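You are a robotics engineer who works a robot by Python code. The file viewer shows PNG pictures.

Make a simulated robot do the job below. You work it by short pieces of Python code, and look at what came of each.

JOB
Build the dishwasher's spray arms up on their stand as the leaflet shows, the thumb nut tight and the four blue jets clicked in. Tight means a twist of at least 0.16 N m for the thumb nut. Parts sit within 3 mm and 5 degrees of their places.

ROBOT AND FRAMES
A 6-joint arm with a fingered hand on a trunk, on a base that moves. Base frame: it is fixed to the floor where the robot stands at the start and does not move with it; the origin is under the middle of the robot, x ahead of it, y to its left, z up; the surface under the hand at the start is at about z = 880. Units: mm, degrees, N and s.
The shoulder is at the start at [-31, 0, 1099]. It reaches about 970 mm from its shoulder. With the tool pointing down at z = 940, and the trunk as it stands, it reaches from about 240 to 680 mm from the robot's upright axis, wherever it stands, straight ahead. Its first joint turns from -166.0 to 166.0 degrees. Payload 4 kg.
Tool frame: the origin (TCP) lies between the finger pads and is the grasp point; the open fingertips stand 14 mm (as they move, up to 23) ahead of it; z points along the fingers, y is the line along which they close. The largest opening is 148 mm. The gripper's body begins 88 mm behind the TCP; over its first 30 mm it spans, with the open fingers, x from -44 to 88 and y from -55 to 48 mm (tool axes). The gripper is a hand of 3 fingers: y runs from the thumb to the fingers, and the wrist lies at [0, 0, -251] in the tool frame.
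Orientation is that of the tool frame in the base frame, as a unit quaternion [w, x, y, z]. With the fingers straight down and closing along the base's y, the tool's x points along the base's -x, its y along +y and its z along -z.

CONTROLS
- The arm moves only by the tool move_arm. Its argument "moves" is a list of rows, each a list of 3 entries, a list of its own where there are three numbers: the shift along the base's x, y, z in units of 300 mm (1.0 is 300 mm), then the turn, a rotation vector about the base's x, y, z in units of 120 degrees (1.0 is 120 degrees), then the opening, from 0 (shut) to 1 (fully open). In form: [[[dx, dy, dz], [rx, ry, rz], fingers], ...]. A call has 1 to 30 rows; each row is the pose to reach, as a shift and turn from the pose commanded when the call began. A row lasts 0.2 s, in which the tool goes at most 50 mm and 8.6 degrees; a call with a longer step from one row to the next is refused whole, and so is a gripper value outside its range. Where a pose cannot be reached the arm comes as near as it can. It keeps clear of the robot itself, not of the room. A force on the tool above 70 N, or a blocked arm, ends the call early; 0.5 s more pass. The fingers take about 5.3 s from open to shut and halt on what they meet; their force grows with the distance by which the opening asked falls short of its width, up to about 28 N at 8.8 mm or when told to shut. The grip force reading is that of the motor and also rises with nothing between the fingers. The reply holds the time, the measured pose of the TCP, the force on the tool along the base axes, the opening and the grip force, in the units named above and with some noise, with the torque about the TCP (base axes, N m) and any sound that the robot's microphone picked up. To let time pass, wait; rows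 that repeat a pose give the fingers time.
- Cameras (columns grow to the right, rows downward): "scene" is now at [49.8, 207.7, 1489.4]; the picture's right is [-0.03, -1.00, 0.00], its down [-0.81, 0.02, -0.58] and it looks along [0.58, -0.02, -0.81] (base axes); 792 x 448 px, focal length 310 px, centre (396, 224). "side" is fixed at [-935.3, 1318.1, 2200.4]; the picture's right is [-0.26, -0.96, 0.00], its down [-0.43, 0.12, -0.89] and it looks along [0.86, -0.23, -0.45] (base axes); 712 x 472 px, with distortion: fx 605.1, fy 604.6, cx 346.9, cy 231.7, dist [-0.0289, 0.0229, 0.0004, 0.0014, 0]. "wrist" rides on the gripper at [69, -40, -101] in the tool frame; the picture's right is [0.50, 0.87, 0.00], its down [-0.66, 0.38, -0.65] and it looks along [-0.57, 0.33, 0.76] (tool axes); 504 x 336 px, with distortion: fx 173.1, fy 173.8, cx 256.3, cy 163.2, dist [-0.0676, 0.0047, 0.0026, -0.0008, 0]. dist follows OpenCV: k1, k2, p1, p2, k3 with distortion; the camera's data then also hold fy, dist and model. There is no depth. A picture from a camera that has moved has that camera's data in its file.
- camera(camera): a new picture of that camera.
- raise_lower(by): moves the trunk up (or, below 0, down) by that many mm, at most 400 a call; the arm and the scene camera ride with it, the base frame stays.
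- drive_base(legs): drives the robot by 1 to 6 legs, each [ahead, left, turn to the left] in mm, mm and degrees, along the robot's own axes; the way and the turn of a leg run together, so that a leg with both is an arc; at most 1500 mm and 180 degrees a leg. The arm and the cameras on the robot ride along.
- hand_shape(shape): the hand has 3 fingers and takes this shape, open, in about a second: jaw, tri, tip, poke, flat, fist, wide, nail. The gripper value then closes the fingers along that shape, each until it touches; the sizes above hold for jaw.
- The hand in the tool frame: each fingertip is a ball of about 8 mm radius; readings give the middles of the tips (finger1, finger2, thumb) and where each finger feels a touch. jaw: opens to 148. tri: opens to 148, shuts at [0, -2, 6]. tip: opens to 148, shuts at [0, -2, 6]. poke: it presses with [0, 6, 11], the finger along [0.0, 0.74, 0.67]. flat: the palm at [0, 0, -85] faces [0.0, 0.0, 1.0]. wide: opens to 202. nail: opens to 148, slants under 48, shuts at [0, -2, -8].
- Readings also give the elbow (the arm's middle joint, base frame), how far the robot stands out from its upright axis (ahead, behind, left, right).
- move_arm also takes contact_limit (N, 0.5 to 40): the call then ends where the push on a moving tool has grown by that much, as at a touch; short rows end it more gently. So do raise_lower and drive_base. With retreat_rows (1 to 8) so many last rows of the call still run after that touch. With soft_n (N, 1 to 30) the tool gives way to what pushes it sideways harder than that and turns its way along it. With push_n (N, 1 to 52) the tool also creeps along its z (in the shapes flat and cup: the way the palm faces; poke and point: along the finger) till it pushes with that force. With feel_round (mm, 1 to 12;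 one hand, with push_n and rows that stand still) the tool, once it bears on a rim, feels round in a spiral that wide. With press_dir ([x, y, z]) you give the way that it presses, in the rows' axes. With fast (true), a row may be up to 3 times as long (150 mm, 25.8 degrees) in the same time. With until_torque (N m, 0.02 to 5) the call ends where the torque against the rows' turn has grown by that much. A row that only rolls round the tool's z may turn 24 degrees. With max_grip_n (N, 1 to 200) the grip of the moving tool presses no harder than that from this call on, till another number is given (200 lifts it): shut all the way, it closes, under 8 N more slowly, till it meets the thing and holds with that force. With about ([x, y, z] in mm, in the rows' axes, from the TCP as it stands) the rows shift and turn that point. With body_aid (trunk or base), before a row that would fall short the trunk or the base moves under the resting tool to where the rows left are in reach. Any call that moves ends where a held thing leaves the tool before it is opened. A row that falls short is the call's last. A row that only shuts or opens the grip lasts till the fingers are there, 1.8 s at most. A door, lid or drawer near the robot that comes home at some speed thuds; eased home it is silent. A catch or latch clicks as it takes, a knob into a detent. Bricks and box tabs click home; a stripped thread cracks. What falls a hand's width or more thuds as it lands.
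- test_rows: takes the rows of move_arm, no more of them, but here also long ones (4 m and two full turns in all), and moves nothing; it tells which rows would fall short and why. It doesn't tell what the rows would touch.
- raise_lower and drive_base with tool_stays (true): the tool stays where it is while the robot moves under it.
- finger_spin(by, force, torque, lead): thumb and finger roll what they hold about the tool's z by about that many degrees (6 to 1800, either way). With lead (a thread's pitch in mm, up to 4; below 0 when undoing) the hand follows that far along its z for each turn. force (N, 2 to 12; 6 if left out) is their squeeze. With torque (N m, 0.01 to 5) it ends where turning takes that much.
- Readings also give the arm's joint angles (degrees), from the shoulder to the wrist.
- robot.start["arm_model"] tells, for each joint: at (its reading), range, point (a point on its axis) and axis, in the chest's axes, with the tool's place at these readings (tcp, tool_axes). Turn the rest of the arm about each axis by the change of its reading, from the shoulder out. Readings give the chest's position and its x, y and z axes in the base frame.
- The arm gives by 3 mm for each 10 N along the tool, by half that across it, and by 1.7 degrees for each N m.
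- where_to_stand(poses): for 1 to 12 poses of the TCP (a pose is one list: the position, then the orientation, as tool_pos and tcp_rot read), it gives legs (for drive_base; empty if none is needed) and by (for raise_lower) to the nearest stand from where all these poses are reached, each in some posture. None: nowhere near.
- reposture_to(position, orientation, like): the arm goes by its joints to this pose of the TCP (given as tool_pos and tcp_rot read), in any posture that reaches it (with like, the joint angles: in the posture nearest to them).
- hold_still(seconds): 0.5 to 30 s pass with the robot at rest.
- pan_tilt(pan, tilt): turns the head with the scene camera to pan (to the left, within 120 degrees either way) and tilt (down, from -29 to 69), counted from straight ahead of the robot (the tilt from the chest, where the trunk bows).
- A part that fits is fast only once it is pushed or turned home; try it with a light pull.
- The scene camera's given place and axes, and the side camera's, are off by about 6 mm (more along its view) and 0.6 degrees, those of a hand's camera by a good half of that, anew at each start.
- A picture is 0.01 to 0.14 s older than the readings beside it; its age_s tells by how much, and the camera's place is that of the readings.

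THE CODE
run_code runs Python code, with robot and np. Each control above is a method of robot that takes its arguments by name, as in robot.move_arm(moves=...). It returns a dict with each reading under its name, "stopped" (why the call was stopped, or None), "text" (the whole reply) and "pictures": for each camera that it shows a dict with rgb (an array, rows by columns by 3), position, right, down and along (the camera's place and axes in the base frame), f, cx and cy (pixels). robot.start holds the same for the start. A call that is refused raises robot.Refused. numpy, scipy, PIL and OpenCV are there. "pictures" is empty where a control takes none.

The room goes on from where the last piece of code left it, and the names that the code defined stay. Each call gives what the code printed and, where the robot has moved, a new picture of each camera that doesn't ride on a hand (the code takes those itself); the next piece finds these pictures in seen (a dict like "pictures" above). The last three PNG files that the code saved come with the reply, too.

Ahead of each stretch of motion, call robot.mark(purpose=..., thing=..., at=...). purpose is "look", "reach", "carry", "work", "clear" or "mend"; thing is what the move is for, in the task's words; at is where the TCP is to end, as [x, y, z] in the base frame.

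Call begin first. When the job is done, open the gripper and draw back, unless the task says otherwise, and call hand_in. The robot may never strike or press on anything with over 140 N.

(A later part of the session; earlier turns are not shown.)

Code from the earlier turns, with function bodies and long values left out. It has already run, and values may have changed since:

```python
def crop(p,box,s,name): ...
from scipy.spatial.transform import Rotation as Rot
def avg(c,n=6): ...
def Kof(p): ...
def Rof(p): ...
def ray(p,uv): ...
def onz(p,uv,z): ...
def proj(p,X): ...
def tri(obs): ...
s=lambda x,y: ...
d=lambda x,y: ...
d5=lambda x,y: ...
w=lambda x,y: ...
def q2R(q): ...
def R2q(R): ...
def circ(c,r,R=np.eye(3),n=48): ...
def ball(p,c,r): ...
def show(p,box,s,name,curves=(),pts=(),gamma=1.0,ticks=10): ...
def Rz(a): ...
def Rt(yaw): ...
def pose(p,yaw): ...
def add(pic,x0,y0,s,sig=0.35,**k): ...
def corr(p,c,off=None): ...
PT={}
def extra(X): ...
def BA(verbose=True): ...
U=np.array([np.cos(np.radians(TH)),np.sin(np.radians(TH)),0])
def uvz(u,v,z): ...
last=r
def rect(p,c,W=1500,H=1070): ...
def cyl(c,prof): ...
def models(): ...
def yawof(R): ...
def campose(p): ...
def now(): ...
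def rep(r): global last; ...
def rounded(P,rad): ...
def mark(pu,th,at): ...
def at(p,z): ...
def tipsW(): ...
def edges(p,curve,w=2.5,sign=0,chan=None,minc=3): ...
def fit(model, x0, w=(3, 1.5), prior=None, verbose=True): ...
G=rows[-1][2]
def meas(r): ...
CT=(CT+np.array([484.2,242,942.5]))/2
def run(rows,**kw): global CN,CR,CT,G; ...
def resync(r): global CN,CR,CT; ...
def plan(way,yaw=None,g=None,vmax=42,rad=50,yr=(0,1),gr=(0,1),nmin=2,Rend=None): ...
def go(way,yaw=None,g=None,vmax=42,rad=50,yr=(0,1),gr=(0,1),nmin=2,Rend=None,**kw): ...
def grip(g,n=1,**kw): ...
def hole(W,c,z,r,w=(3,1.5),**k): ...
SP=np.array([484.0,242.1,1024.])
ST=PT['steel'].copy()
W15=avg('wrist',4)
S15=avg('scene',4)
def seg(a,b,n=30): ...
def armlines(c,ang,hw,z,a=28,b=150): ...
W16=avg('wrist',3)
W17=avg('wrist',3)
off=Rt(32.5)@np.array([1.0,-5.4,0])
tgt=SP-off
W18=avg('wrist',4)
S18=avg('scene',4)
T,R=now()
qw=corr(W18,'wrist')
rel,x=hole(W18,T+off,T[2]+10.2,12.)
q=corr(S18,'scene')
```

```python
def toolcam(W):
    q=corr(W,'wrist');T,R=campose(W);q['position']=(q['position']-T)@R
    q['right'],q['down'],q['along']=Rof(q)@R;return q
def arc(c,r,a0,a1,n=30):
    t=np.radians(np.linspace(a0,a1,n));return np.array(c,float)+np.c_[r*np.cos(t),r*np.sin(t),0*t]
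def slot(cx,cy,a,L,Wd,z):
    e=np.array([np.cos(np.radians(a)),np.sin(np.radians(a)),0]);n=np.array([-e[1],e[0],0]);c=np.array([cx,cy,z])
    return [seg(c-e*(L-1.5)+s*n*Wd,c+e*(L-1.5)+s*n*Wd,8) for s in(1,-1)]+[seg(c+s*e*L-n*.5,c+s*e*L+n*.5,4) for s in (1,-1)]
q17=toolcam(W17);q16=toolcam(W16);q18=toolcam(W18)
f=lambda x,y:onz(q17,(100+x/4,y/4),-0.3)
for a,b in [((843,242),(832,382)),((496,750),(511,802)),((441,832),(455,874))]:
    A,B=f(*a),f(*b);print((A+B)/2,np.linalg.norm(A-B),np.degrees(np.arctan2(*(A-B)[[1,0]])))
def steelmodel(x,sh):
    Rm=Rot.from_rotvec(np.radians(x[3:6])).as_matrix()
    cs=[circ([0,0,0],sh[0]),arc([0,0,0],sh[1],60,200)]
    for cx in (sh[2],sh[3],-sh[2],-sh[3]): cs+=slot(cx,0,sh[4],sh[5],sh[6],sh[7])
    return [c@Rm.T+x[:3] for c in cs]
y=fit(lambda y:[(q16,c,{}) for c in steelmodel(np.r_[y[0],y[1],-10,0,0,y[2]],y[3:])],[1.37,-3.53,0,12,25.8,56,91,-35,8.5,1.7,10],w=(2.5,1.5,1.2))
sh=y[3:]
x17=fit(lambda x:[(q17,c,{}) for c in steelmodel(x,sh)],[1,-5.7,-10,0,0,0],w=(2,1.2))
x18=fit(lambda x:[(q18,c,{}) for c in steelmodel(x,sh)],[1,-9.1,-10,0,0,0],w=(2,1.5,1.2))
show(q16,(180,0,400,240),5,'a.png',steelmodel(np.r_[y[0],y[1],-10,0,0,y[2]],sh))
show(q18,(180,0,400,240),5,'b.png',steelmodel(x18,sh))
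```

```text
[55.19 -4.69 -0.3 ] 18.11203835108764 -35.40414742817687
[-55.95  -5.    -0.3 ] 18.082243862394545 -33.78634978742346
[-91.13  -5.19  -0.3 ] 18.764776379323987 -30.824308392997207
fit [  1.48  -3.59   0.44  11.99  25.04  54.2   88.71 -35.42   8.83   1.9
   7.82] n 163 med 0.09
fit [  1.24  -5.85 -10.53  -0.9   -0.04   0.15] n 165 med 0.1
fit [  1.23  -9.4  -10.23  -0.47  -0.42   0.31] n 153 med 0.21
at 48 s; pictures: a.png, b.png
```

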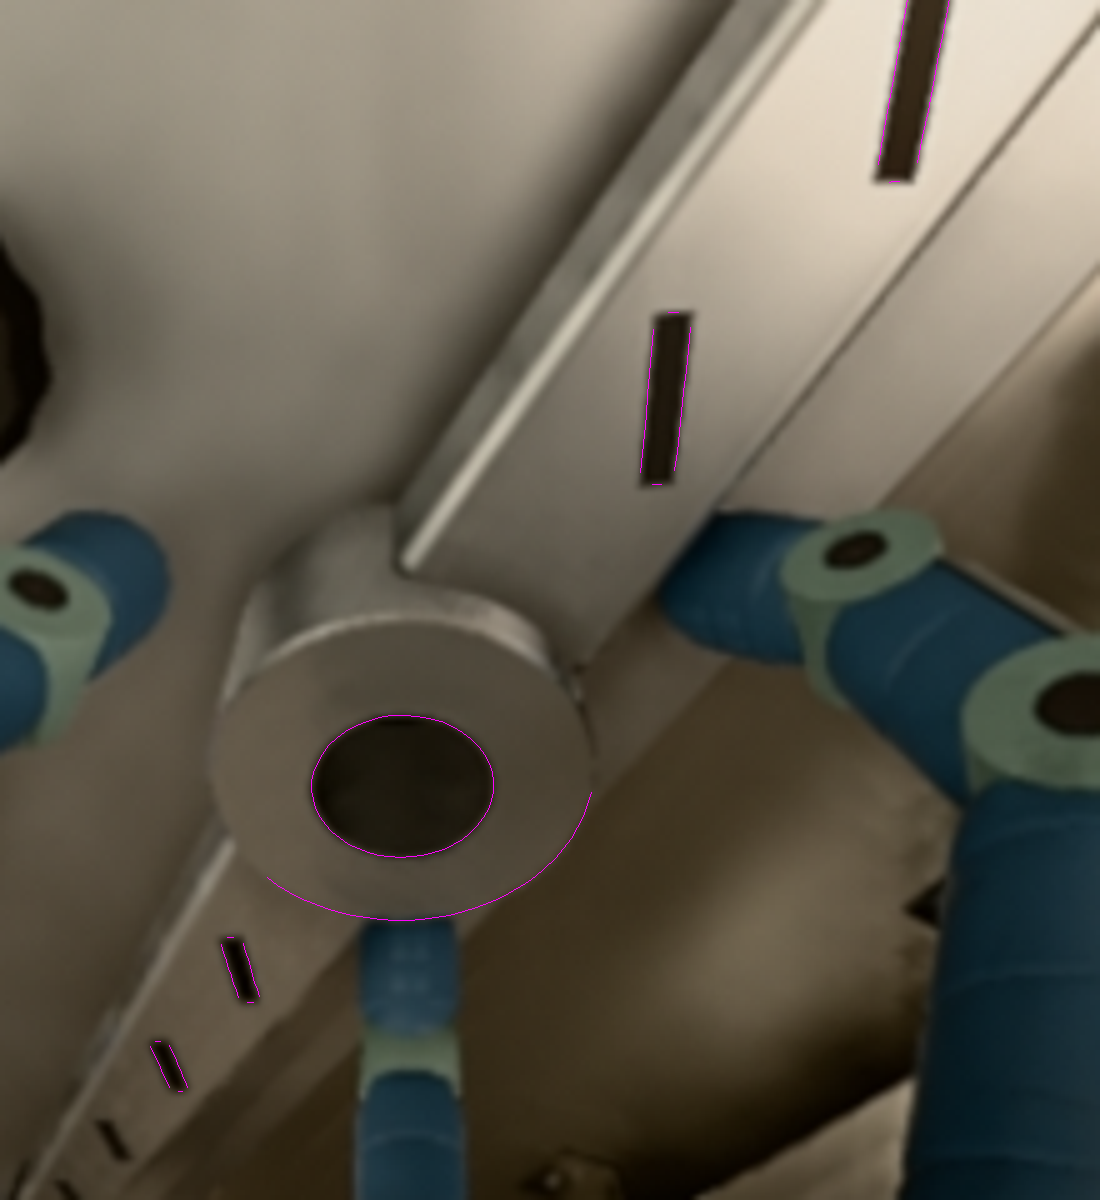

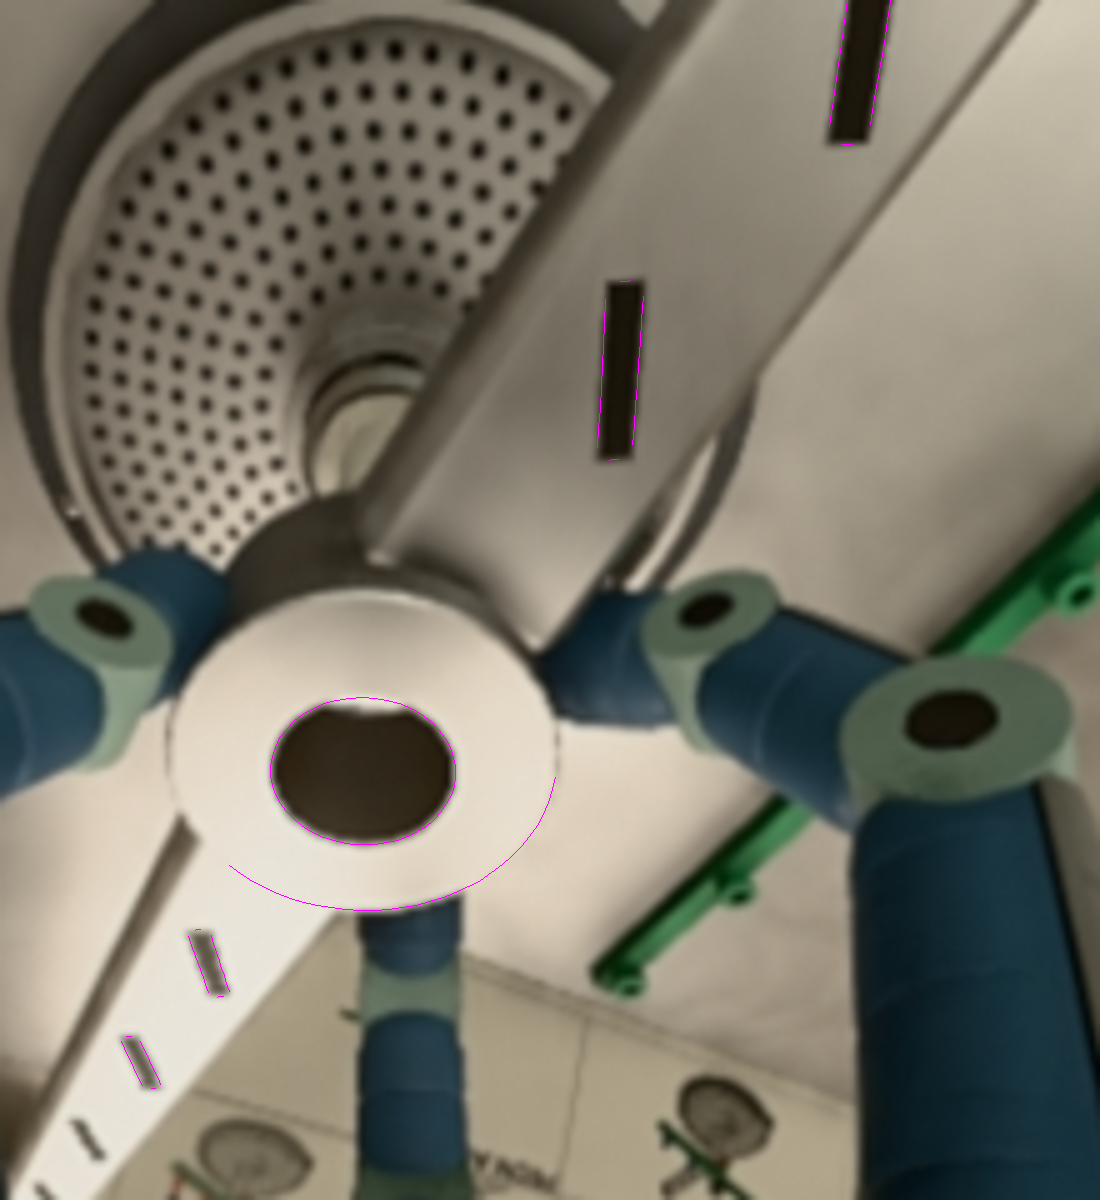

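```python
SP=np.array([484.2,242.6,1024.])
off=Rt(32.7)@np.array([1.1,-9.5,0]);tgt=SP-off
go([at(tgt,1049),at(tgt,1004)],yaw=32.7,rad=6,vmax=12)
W19=avg('wrist',4);T,R=now();q19=toolcam(W19)
x19=fit(lambda x:[(q19,c,{}) for c in steelmodel(x,sh)],x18,w=(2.5,1.5,1.2))
sp=(SP-T)@R;print(sp)
show(q19,(200,100,320,220),9,'a.png',steelmodel(x19,sh)+[circ(sp,3.2),circ(sp+[0,0,13],8)])
```

```text
time: 49.4; tool_pos: [479.1, 252.2, 1004.3]; ft_force: [0.0, 0.0, -3.6]; torque: [0.01, 0.02, -0.02]; finger_gap: 51.6; finger_force: 24.4; fingertips: [[22.2, 12.9, 3.9], [-21.7, 13.7, 3.6], [-0.2, -37.1, 5.9]]; touch: [[21.2, 7.7, 4.5], [-21.3, 7.7, 4.6], [-0.3, -32.7, 5.5]]; joint angles: [-25.6, -0.5, 0.0, 126.1, -5.6, 46.6, -59.2]; joints allow a turn about the tool's z of: [230.0, -110.0]; chest position: [262.1, -72.3, 1104.3]
  => T [ 480.71  251.38 1004.97] yaw 32.50 tilt [ 0.32 -0.11] stopped None
  cmd [ 479.98  251.29 1004.29] 32.68
fit [  1.21  -9.38 -10.31  -0.1   -0.36   0.29] n 154 med 0.19
[  1.71  -9.37 -18.99]
at 49 s; pictures: scene, side, a.png
```

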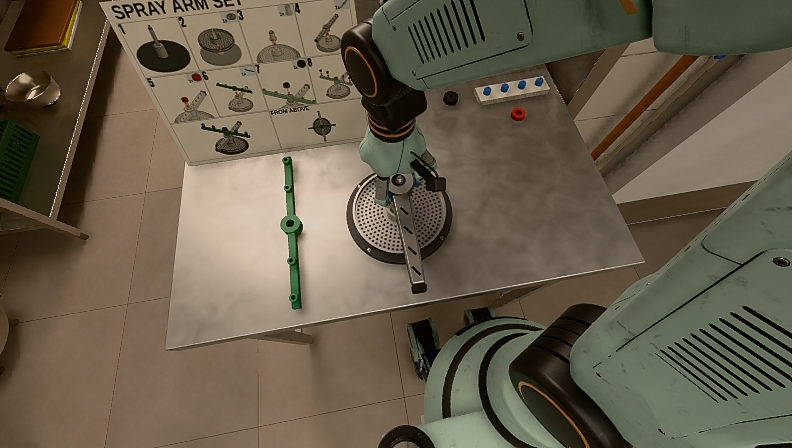

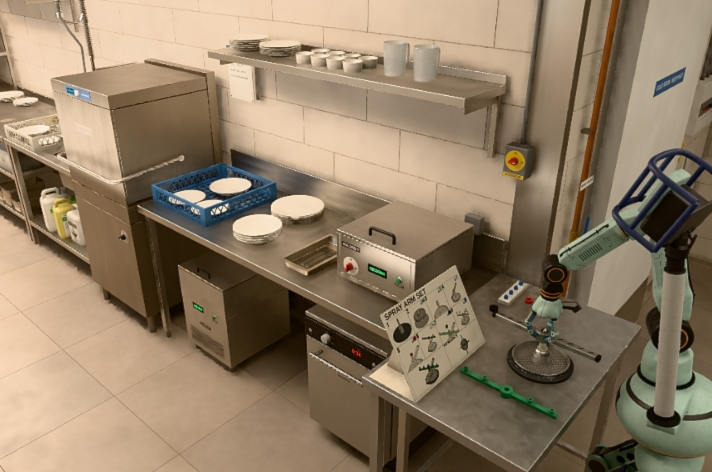

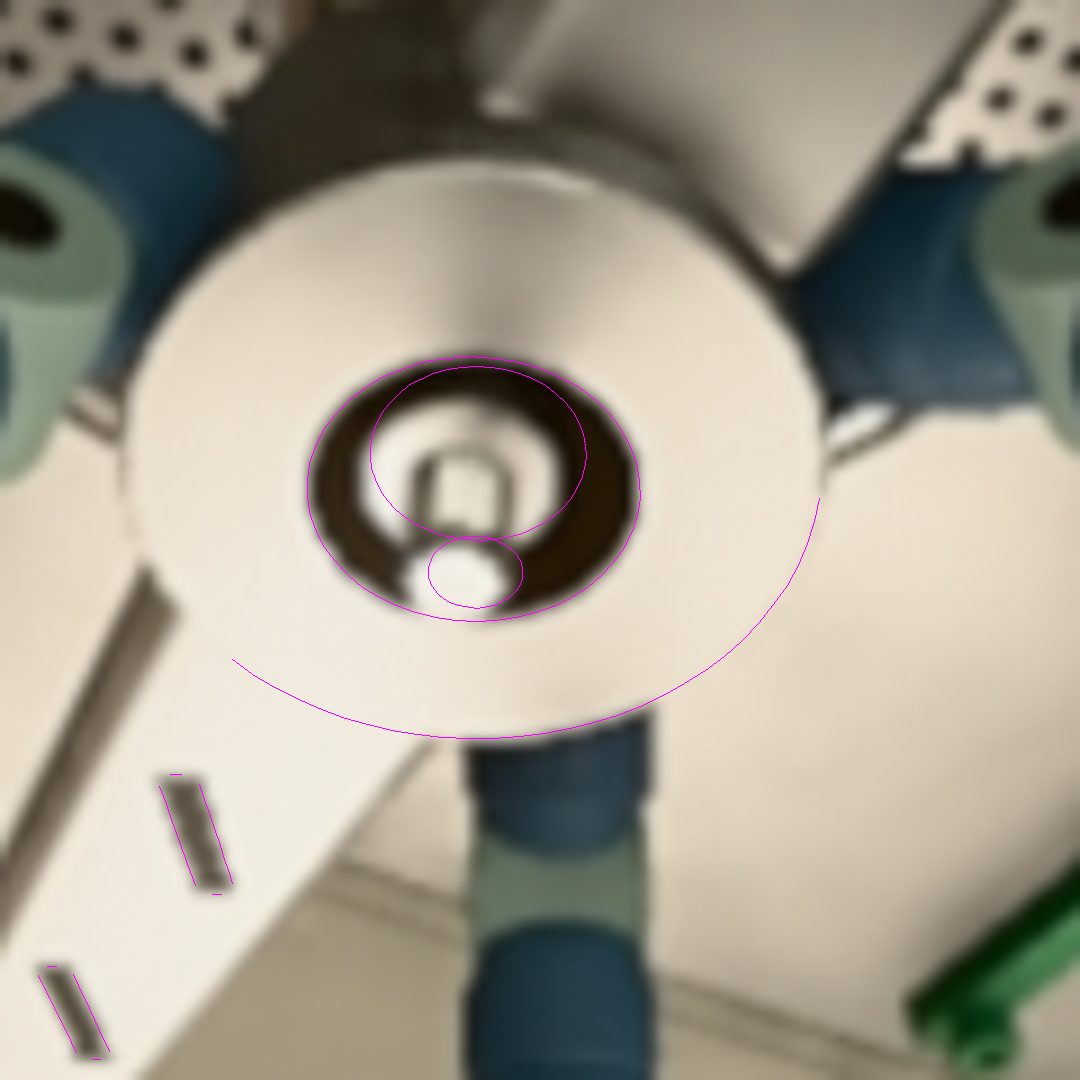

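```python
p=onz(q19,(200+455/9,100+582/9),-19.6);dlt=np.r_[p[:2]-x19[:2],0];print(p,dlt)
c=CT+R@dlt
go([at(c,1001),at(c,963)],yaw=32.7,vmax=4,rad=2,contact_limit=8)
W20=avg('wrist',4);T,R=now();q20=toolcam(W20)
x20=fit(lambda x:[(q20,c,{}) for c in steelmodel(x,sh)[1:]],x19,w=(2.5,1.5,1.2))
show(q20,(190,80,330,240),7,'a.png',steelmodel(x20,sh))
```

```text
[  0.79 -10.43 -19.6 ] [-0.43 -1.05  0.  ]
time: 51.0; tool_pos: [481.0, 250.2, 999.2]; ft_force: [-0.4, -0.4, -2.3]; torque: [0.02, 0.04, 0.0]; finger_gap: 51.7; finger_force: 24.6; fingertips: [[22.2, 12.9, 3.9], [-21.7, 13.7, 3.6], [0.1, -36.7, 5.0]]; touch: [[20.4, 7.9, 4.2], [-21.1, 7.9, 4.5], [0.4, -32.9, 5.1]]; joint angles: [-25.2, 0.1, 0.0, 126.2, -5.6, 45.9, -59.5]; joints allow a turn about the tool's z of: [230.0, -110.0]; chest position: [262.1, -72.3, 1104.2]; stopped in row 6: the force on the tool changed by as much as was asked; the commanded pose now lies on the row's line, as far along as the tool got
  => T [482.53 250.97 999.35] yaw 32.58 tilt [ 0.16 -0.2 ] stopped stopped in row 6: the force on the tool changed by as much as was asked; the commanded pose now lies on the row's line, as far along as the tool got
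  cmd [481.76 250.58 999.27] 32.61
fit [  0.97  -9.19 -10.59   0.5    0.35   0.3 ] n 107 med 0.16
at 51 s; pictures: scene, side, a.png
```

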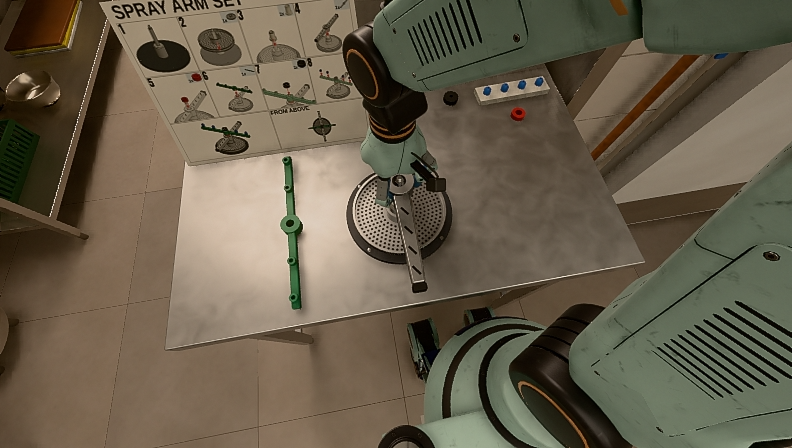

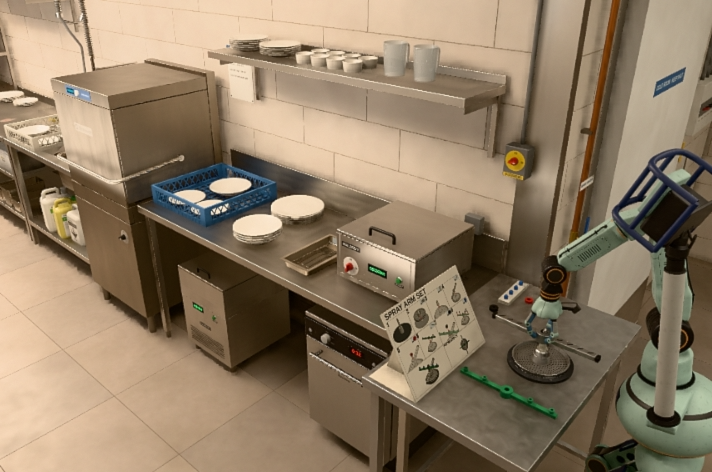

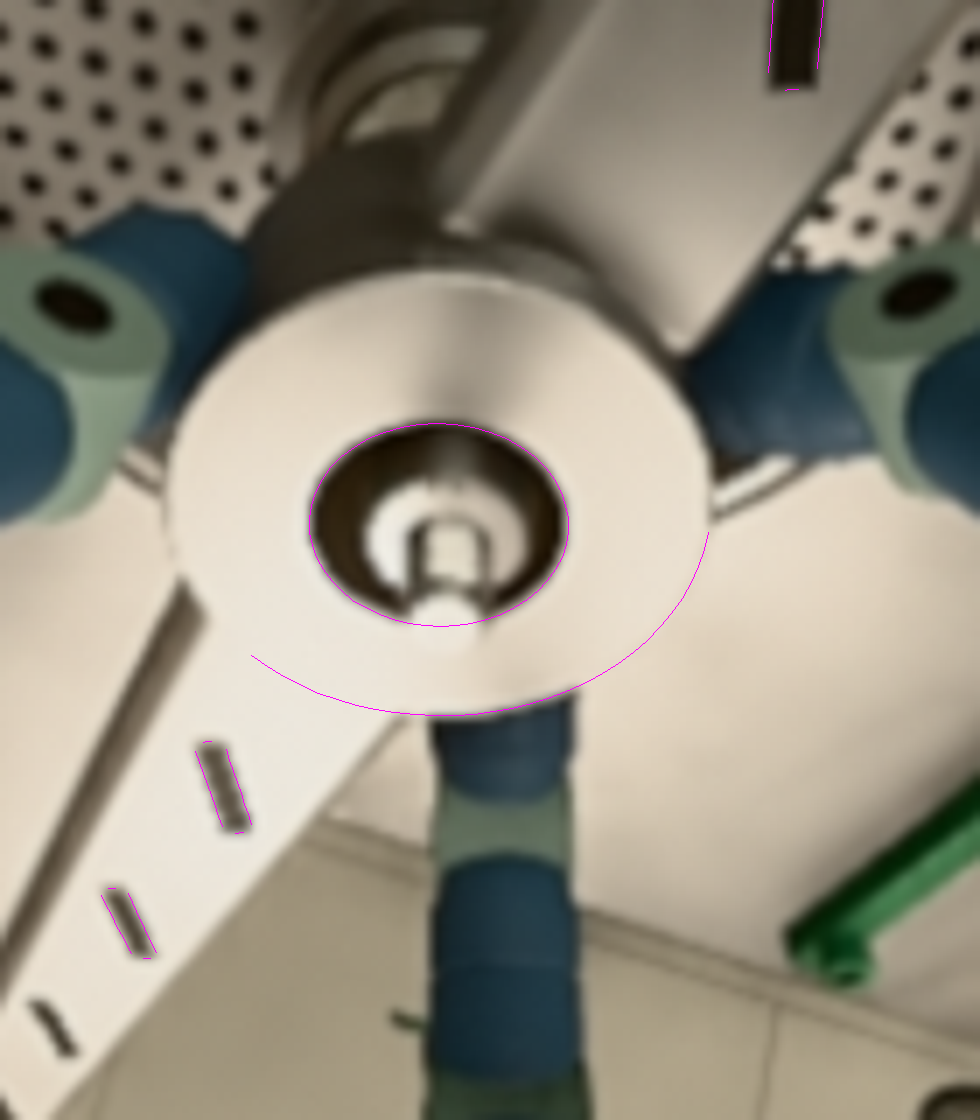

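```python
mark('work','steel spray arm',at(CT,967))
run([[[0,0,0],[0,0,0],G]]*3,push_n=8,feel_round=2.5)
W21=avg('wrist',4);T,R=now();q21=toolcam(W21)
x21=fit(lambda x:[(q21,c,{}) for c in steelmodel(x,sh)[1:]],x20,w=(2.5,1.5,1.2))
show(q21,(190,80,330,240),7,'a.png',steelmodel(x21,sh))
```

```text
time: 70.4; tool_pos: [480.4, 249.9, 968.0]; ft_force: [0.3, -0.4, 5.2]; mean force: [-0.87, -0.42, 0.96]; torque: [0.02, 0.03, -0.03]; finger_gap: 51.7; finger_force: 24.1; fingertips: [[22.2, 12.9, 3.9], [-21.9, 11.5, 4.2], [0.7, -37.4, 4.8]]; touch: [[20.8, 8.4, 4.9], [-21.6, 8.0, 5.4], [0.0, -32.9, 5.3]]; joint angles: [-24.9, 3.3, 0.0, 128.7, -5.9, 40.1, -59.3]; joints allow a turn about the tool's z of: [230.0, -110.0]; the tool went since the first touch: [-0.3, 0.0, -0.1]; chest position: [262.0, -72.7, 1104.3]
  => T [481.83 250.62 968.34] yaw 32.51 tilt [0.22 0.08] stopped None
  cmd [481.12 250.26 968.17] 32.46
fit [  1.07  -9.53 -10.96   0.82   0.28   0.19] n 99 med 0.13
at 70 s; pictures: scene, side, a.png
```

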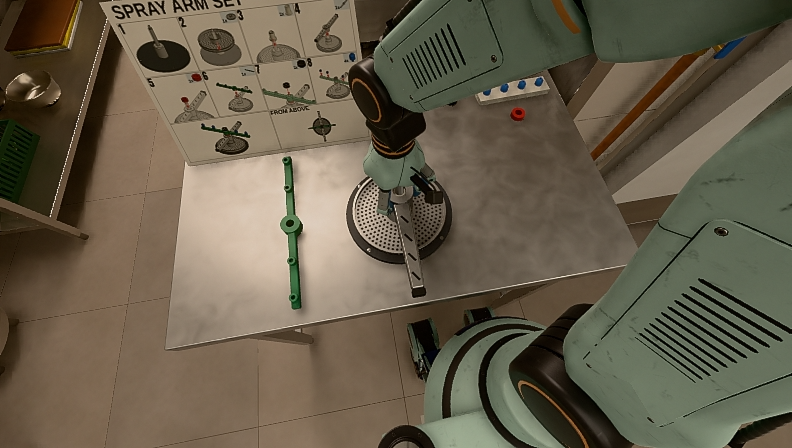

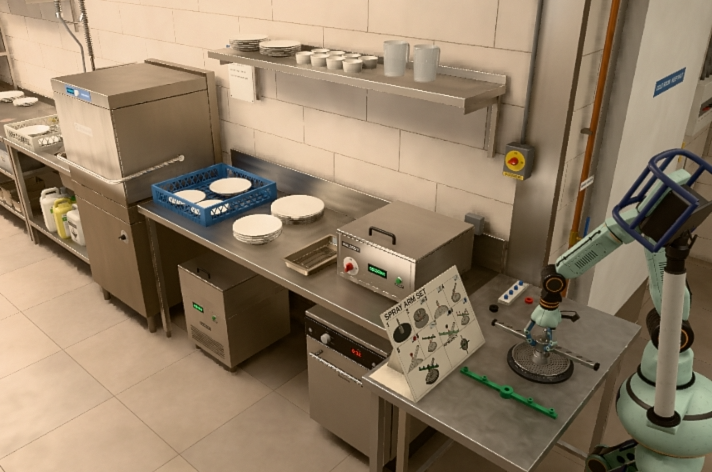

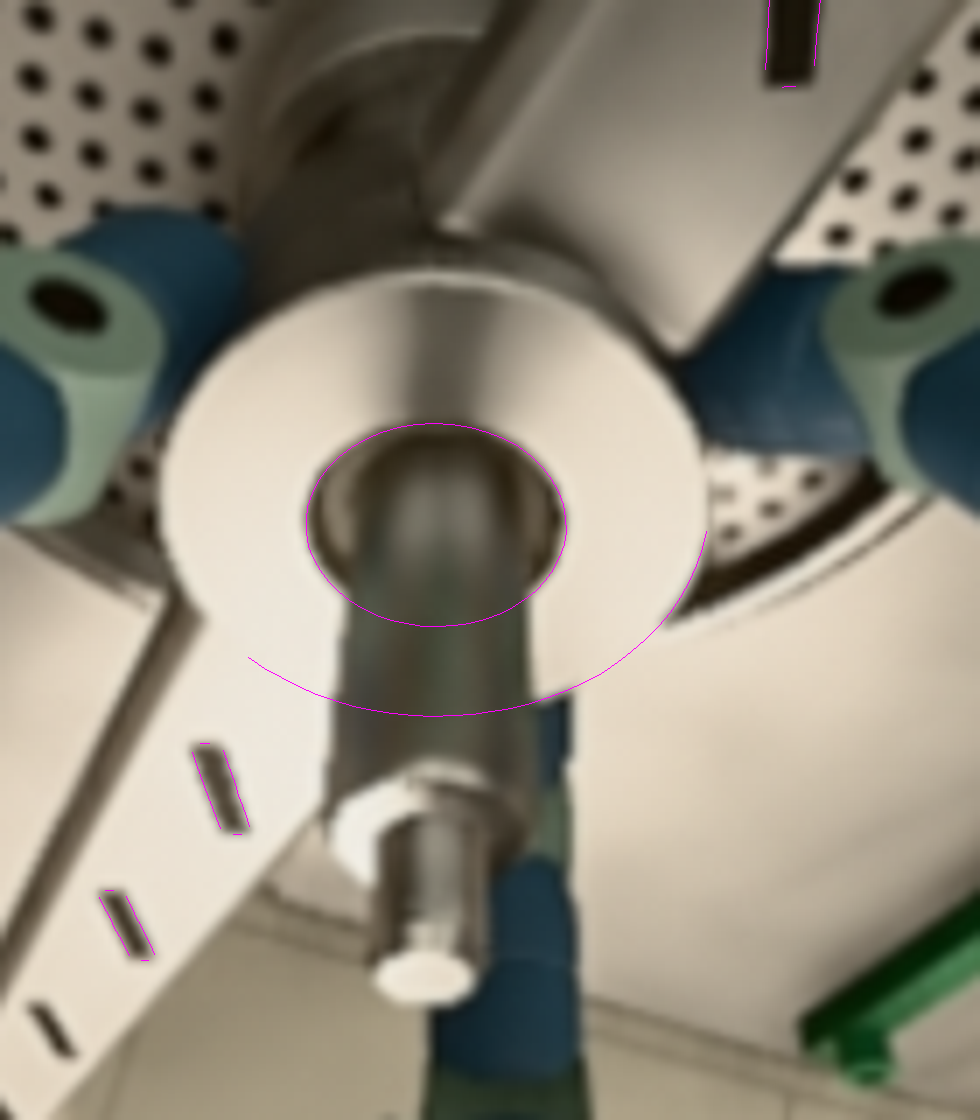

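```python
RE=PT['red'].copy()
mark('clear','steel spray arm',at(CT,1060))
grip(80/148)
mark('reach','red spacer',at(RE,895))
go([at(CT,1080),at(RE+(CT-RE)*0.15,1020),at(RE,975),at(RE,930)],yaw=32.5,g=48/148,rad=[34,60,25],gr=(0.3,0.9))
W22=avg('wrist',4);qw=corr(W22,'wrist');S22=avg('scene',4)
rel,x=hole(W22,RE,891.5,8.3)
show(qw,(190,60,330,200),7,'a.png',cyl(x,[(x[2],891.5),(16,891.5),(16,879.5)]))
q=corr(S22,'scene');show(q,(320,100,480,320),5,'b.png',cyl(SP,[(26,979)])+armlines(SP,32.5,14,971))
```

```text
time: 72.1; tool_pos: [478.8, 250.6, 967.8]; ft_force: [0.5, 0.2, -0.4]; mean force: [0.09, 0.12, 0.43]; torque: [0.02, 0.01, 0.03]; finger_gap: 80.4; finger_force: 0.0; fingertips: [[41.3, 23.8, 5.9], [-42.9, 24.1, 6.7], [-0.4, -47.6, 6.0]]; joint angles: [-24.9, 3.3, 0.0, 128.7, -5.9, 40.1, -59.2]; joints allow a turn about the tool's z of: [230.0, -110.0]; chest position: [262.1, -72.4, 1104.3]
  => T [481.69 250.57 967.72] yaw 32.52 tilt [ 0.21 -0.01] stopped None
  cmd [480.68 250.42 967.97] 32.49
time: 76.2; tool_pos: [836.1, 74.5, 928.0]; ft_force: [-0.5, 0.1, 1.1]; torque: [-0.01, 0.03, 0.02]; finger_gap: 47.3; finger_force: 0.0; fingertips: [[26.6, 15.7, 5.9], [-26.9, 16.7, 6.1], [0.2, -32.7, 5.9]]; joint angles: [21.6, 32.0, 0.0, 87.7, 4.2, 52.4, -112.4]; joints allow a turn about the tool's z of: [280.0, -60.0]; chest position: [262.1, -72.4, 1104.3]
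  => T [836.93  75.89 927.13] yaw 32.63 tilt [-0.15  0.02] stopped None
  cmd [836.12  75.46 929.19] 32.54
fit [836.42  77.19   8.04] n 49 med 0.07
  rel [ -0.52   1.3  -35.63] tool [-0.34  1.32 35.63]
at 76 s; pictures: scene, side, a.png, b.png
```

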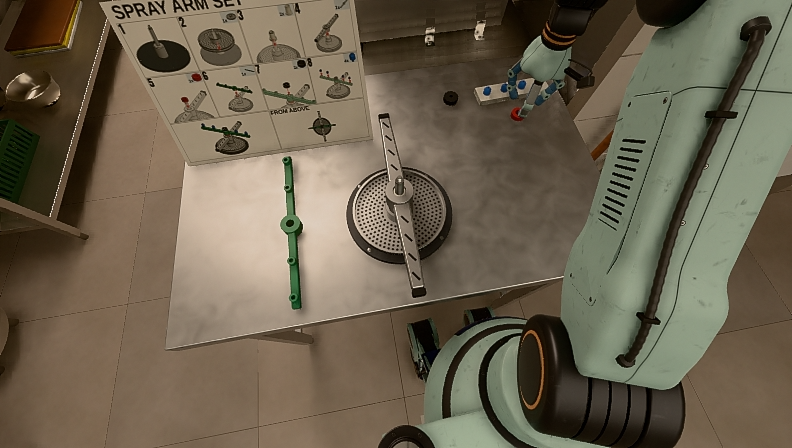

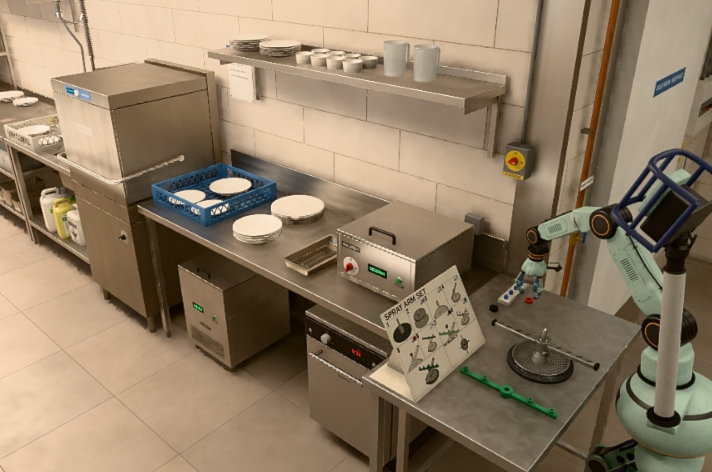

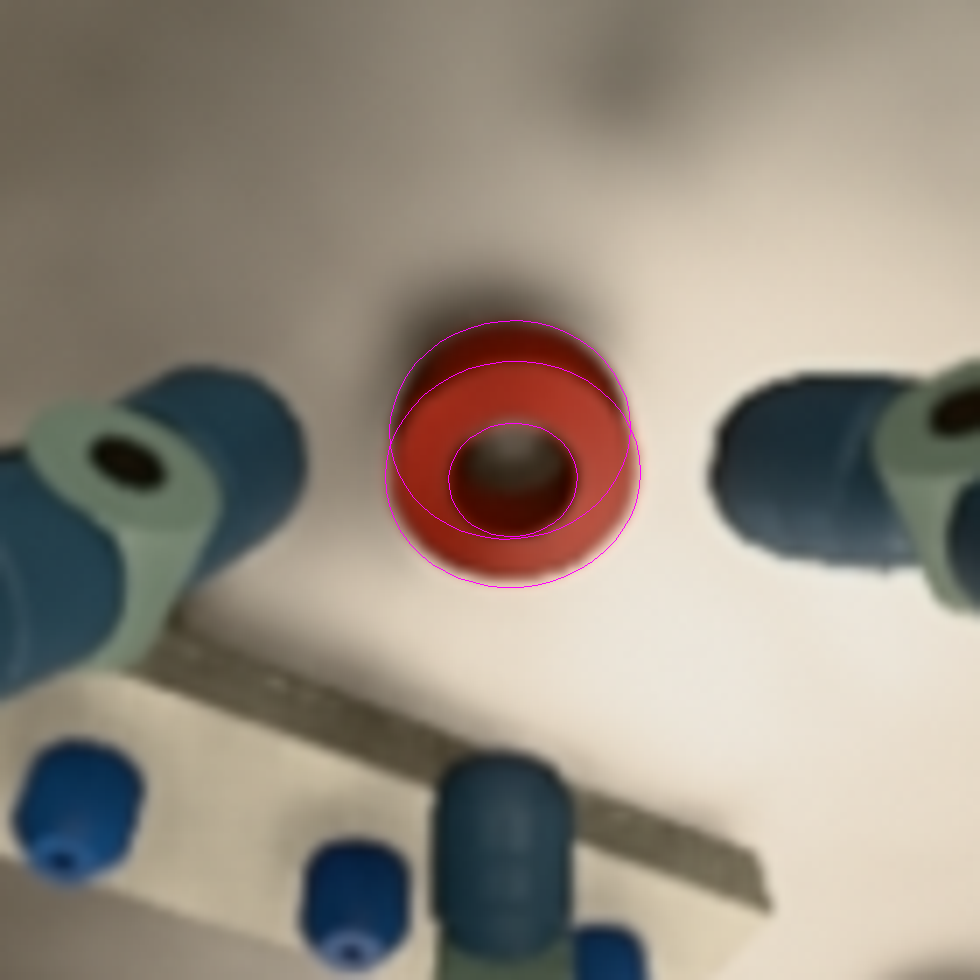

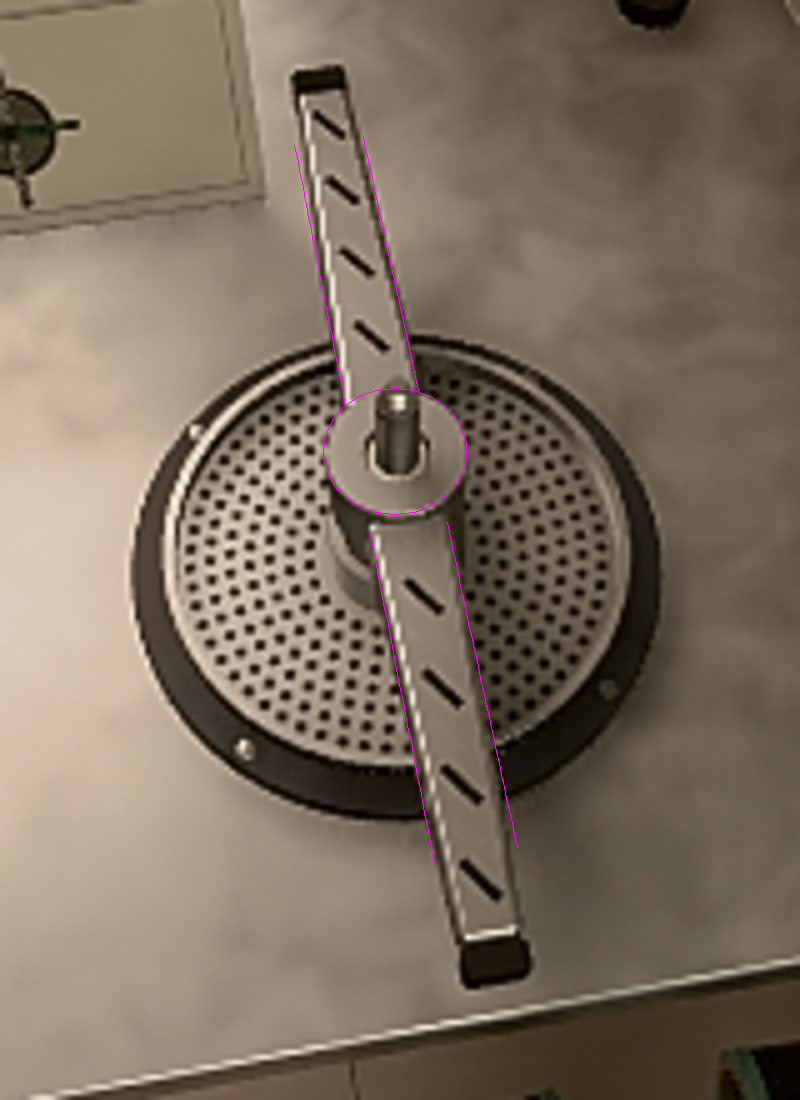

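```python
c=CT+np.array([-0.2,1.8,0])
go([at(c,893.5)],yaw=32.5,vmax=5,g=45/148,contact_limit=3)
W23=avg('wrist',3);T,R=now()
q22=corr(W22,'wrist');q23=corr(W23,'wrist')
x=fit(lambda x:[(q,circ(x[:3],x[3]),{}) for q in (q22,q23)],[*x[:2],891,8.2])
print(x[:3]-T)
show(q23,(190,80,330,220),7,'a.png',cyl(x,[(x[3],x[2]),(16,x[2]),(16,x[2]-12)]))
```

```text
time: 78.8; tool_pos: [835.2, 79.4, 894.6]; ft_force: [-0.3, 0.2, 0.5]; torque: [0.0, 0.03, -0.03]; finger_gap: 45.6; finger_force: 0.2; fingertips: [[26.6, 15.7, 5.9], [-26.1, 14.8, 5.5], [0.2, -30.0, 5.3]]; touch: [-, -, [-1.8, -32.9, 14.9]]; joint angles: [21.1, 34.8, 0.0, 88.6, 4.3, 48.6, -112.2]; joints allow a turn about the tool's z of: [280.0, -60.0]; chest position: [262.0, -72.4, 1104.2]; stopped in row 10: the force on the tool changed by as much as was asked; the commanded pose now lies on the row's line, as far along as the tool got
  => T [835.42  77.6  895.4 ] yaw 32.63 tilt [-0.04  0.02] stopped stopped in row 10: the force on the tool changed by as much as was asked; the commanded pose now lies on the row's line, as far along as the tool got
  cmd [835.31  78.5  895.  ] 32.63
fit [837.4   80.33 885.78   8.47] n 98 med 0.19
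[ 1.98  2.74 -9.62]
at 79 s; pictures: scene, side, a.png
```

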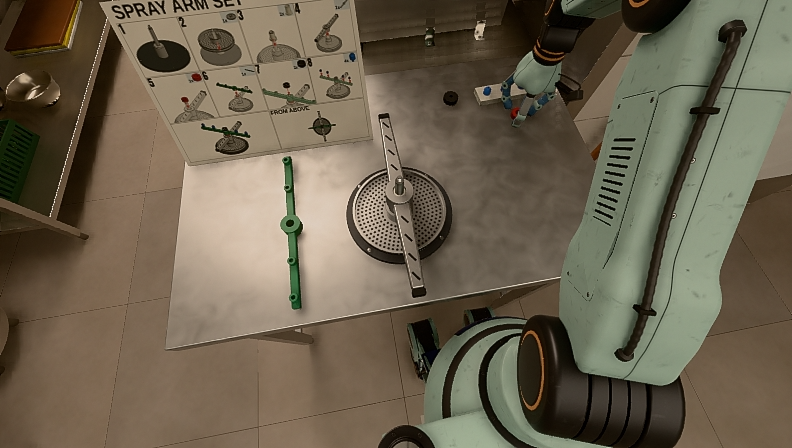

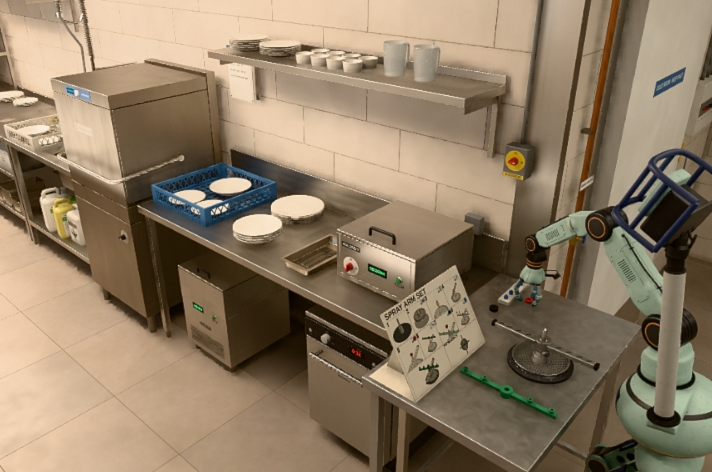

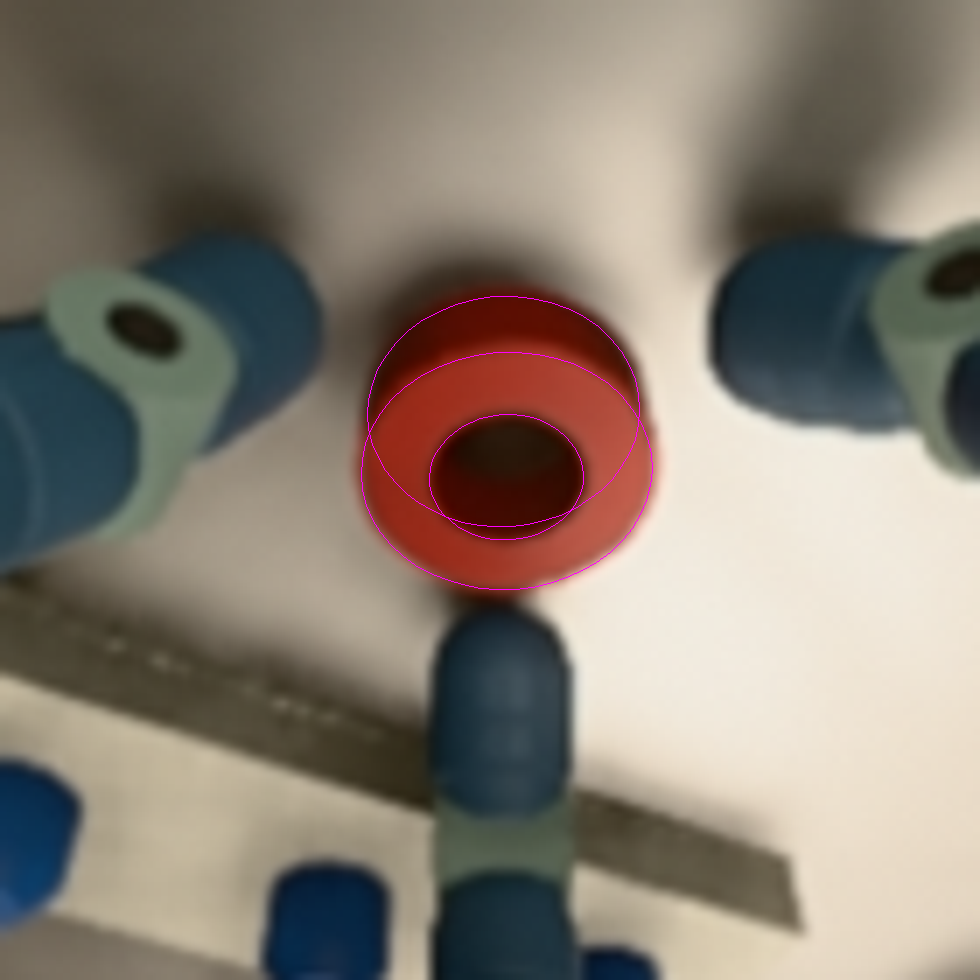

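```python
def inhand(W,c,z,r,w=(3,1.5),**k):
    q=toolcam(W);return fit(lambda x:[(q,circ([x[0],x[1],z],x[2]),k)],[c[0],c[1],r],w=w)
inhand(W23,(0,0),3,8.1)
grip(0.1,max_grip_n=8)
W24=avg('wrist',3);x=inhand(W24,(0,0),3,8.1)
show(toolcam(W24),(190,80,330,220),7,'a.png',cyl(x,[(x[2],3),(16,3),(16,15)]))
```

```text
fit [ 0.97 -1.26  7.99] n 49 med 0.03
time: 79.8; tool_pos: [835.2, 79.4, 894.5]; ft_force: [1.6, -0.2, 0.6]; mean force: [0.06, -0.15, 0.89]; torque: [0.01, 0.04, 0.02]; finger_gap: 27.6; finger_force: 7.6; fingertips: [[18.7, 11.2, 5.8], [-19.4, 11.5, 4.2], [0.2, -20.0, 6.2]]; touch: [[14.2, 6.5, 6.5], [-13.7, 7.9, 5.1], [0.7, -15.3, 5.7]]; joint angles: [21.1, 34.8, 0.0, 88.6, 4.3, 48.6, -112.2]; joints allow a turn about the tool's z of: [280.0, -60.0]; chest position: [262.0, -72.4, 1104.3]
  => T [835.38  77.62 895.3 ] yaw 32.63 tilt [-0.07  0.04] stopped None
  cmd [835.3   78.5  894.95] 32.63
fit [0.9  0.19 8.02] n 49 med 0.05
at 80 s; pictures: scene, side, a.png
```

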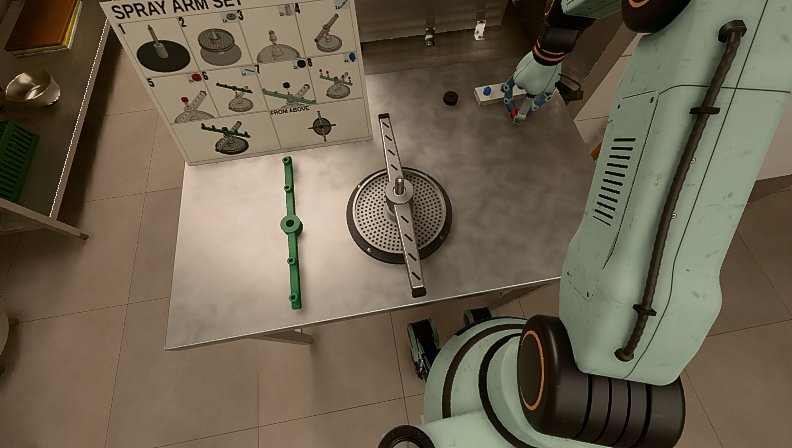

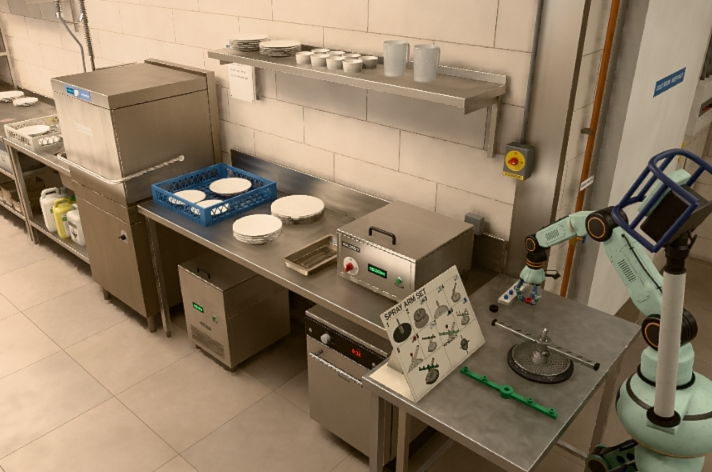

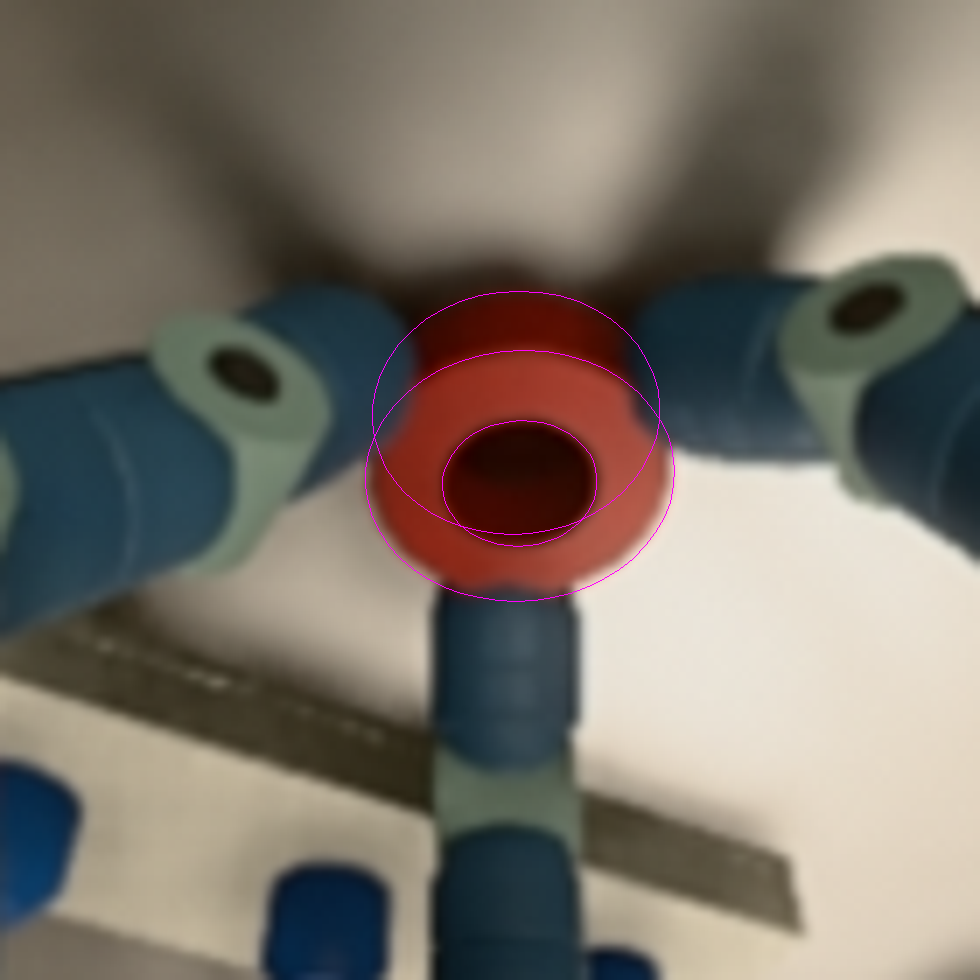

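```python
SP=np.array([484.5,242.3,1024.3])
tgt=SP-Rt(32.5)@np.array([0.4,0.4,0])
mark('carry','red spacer',at(tgt,994))
go([at(CT,965),at(tgt+(CT-tgt)*0.45,1064),at(tgt,1064),at(tgt,1032)],yaw=32.5,rad=[45,70,24],vmax=36)
W25=avg('wrist',4);T,R=now();x=inhand(W25,(.9,.2),3.7,8.1,w=(2,1.2));q=toolcam(W25);sp=(SP-T)@R;print(sp)
show(q,(215,90,315,190),10,'a.png',cyl(x,[(x[2],3.7),(16,3.7),(16,15.7)])+[circ(sp,3.2)])
```

```text
time: 84.0; tool_pos: [484.3, 243.3, 1031.5]; ft_force: [-0.5, -1.0, 0.8]; torque: [0.04, 0.0, -0.04]; finger_gap: 27.2; finger_force: 6.6; fingertips: [[19.3, 11.3, 5.7], [-18.6, 10.8, 6.2], [-0.2, -21.4, 5.4]]; touch: [[15.0, 7.3, 6.0], [-14.3, 7.7, 5.6], [1.3, -15.6, 6.0]]; joint angles: [-24.0, -3.8, 0.0, 124.5, -4.4, 51.4, -61.9]; joints allow a turn about the tool's z of: [230.0, -110.0]; chest position: [262.1, -72.4, 1104.3]
  => T [ 485.28  243.28 1032.88] yaw 32.55 tilt [-0.06  0.1 ] stopped None
  cmd [ 484.96  242.55 1032.06] 32.53
fit [ 0.43 -0.04  8.13] n 44 med 0.09
[ 1.18 -0.43  8.58]
at 84 s; pictures: scene, side, a.png
```

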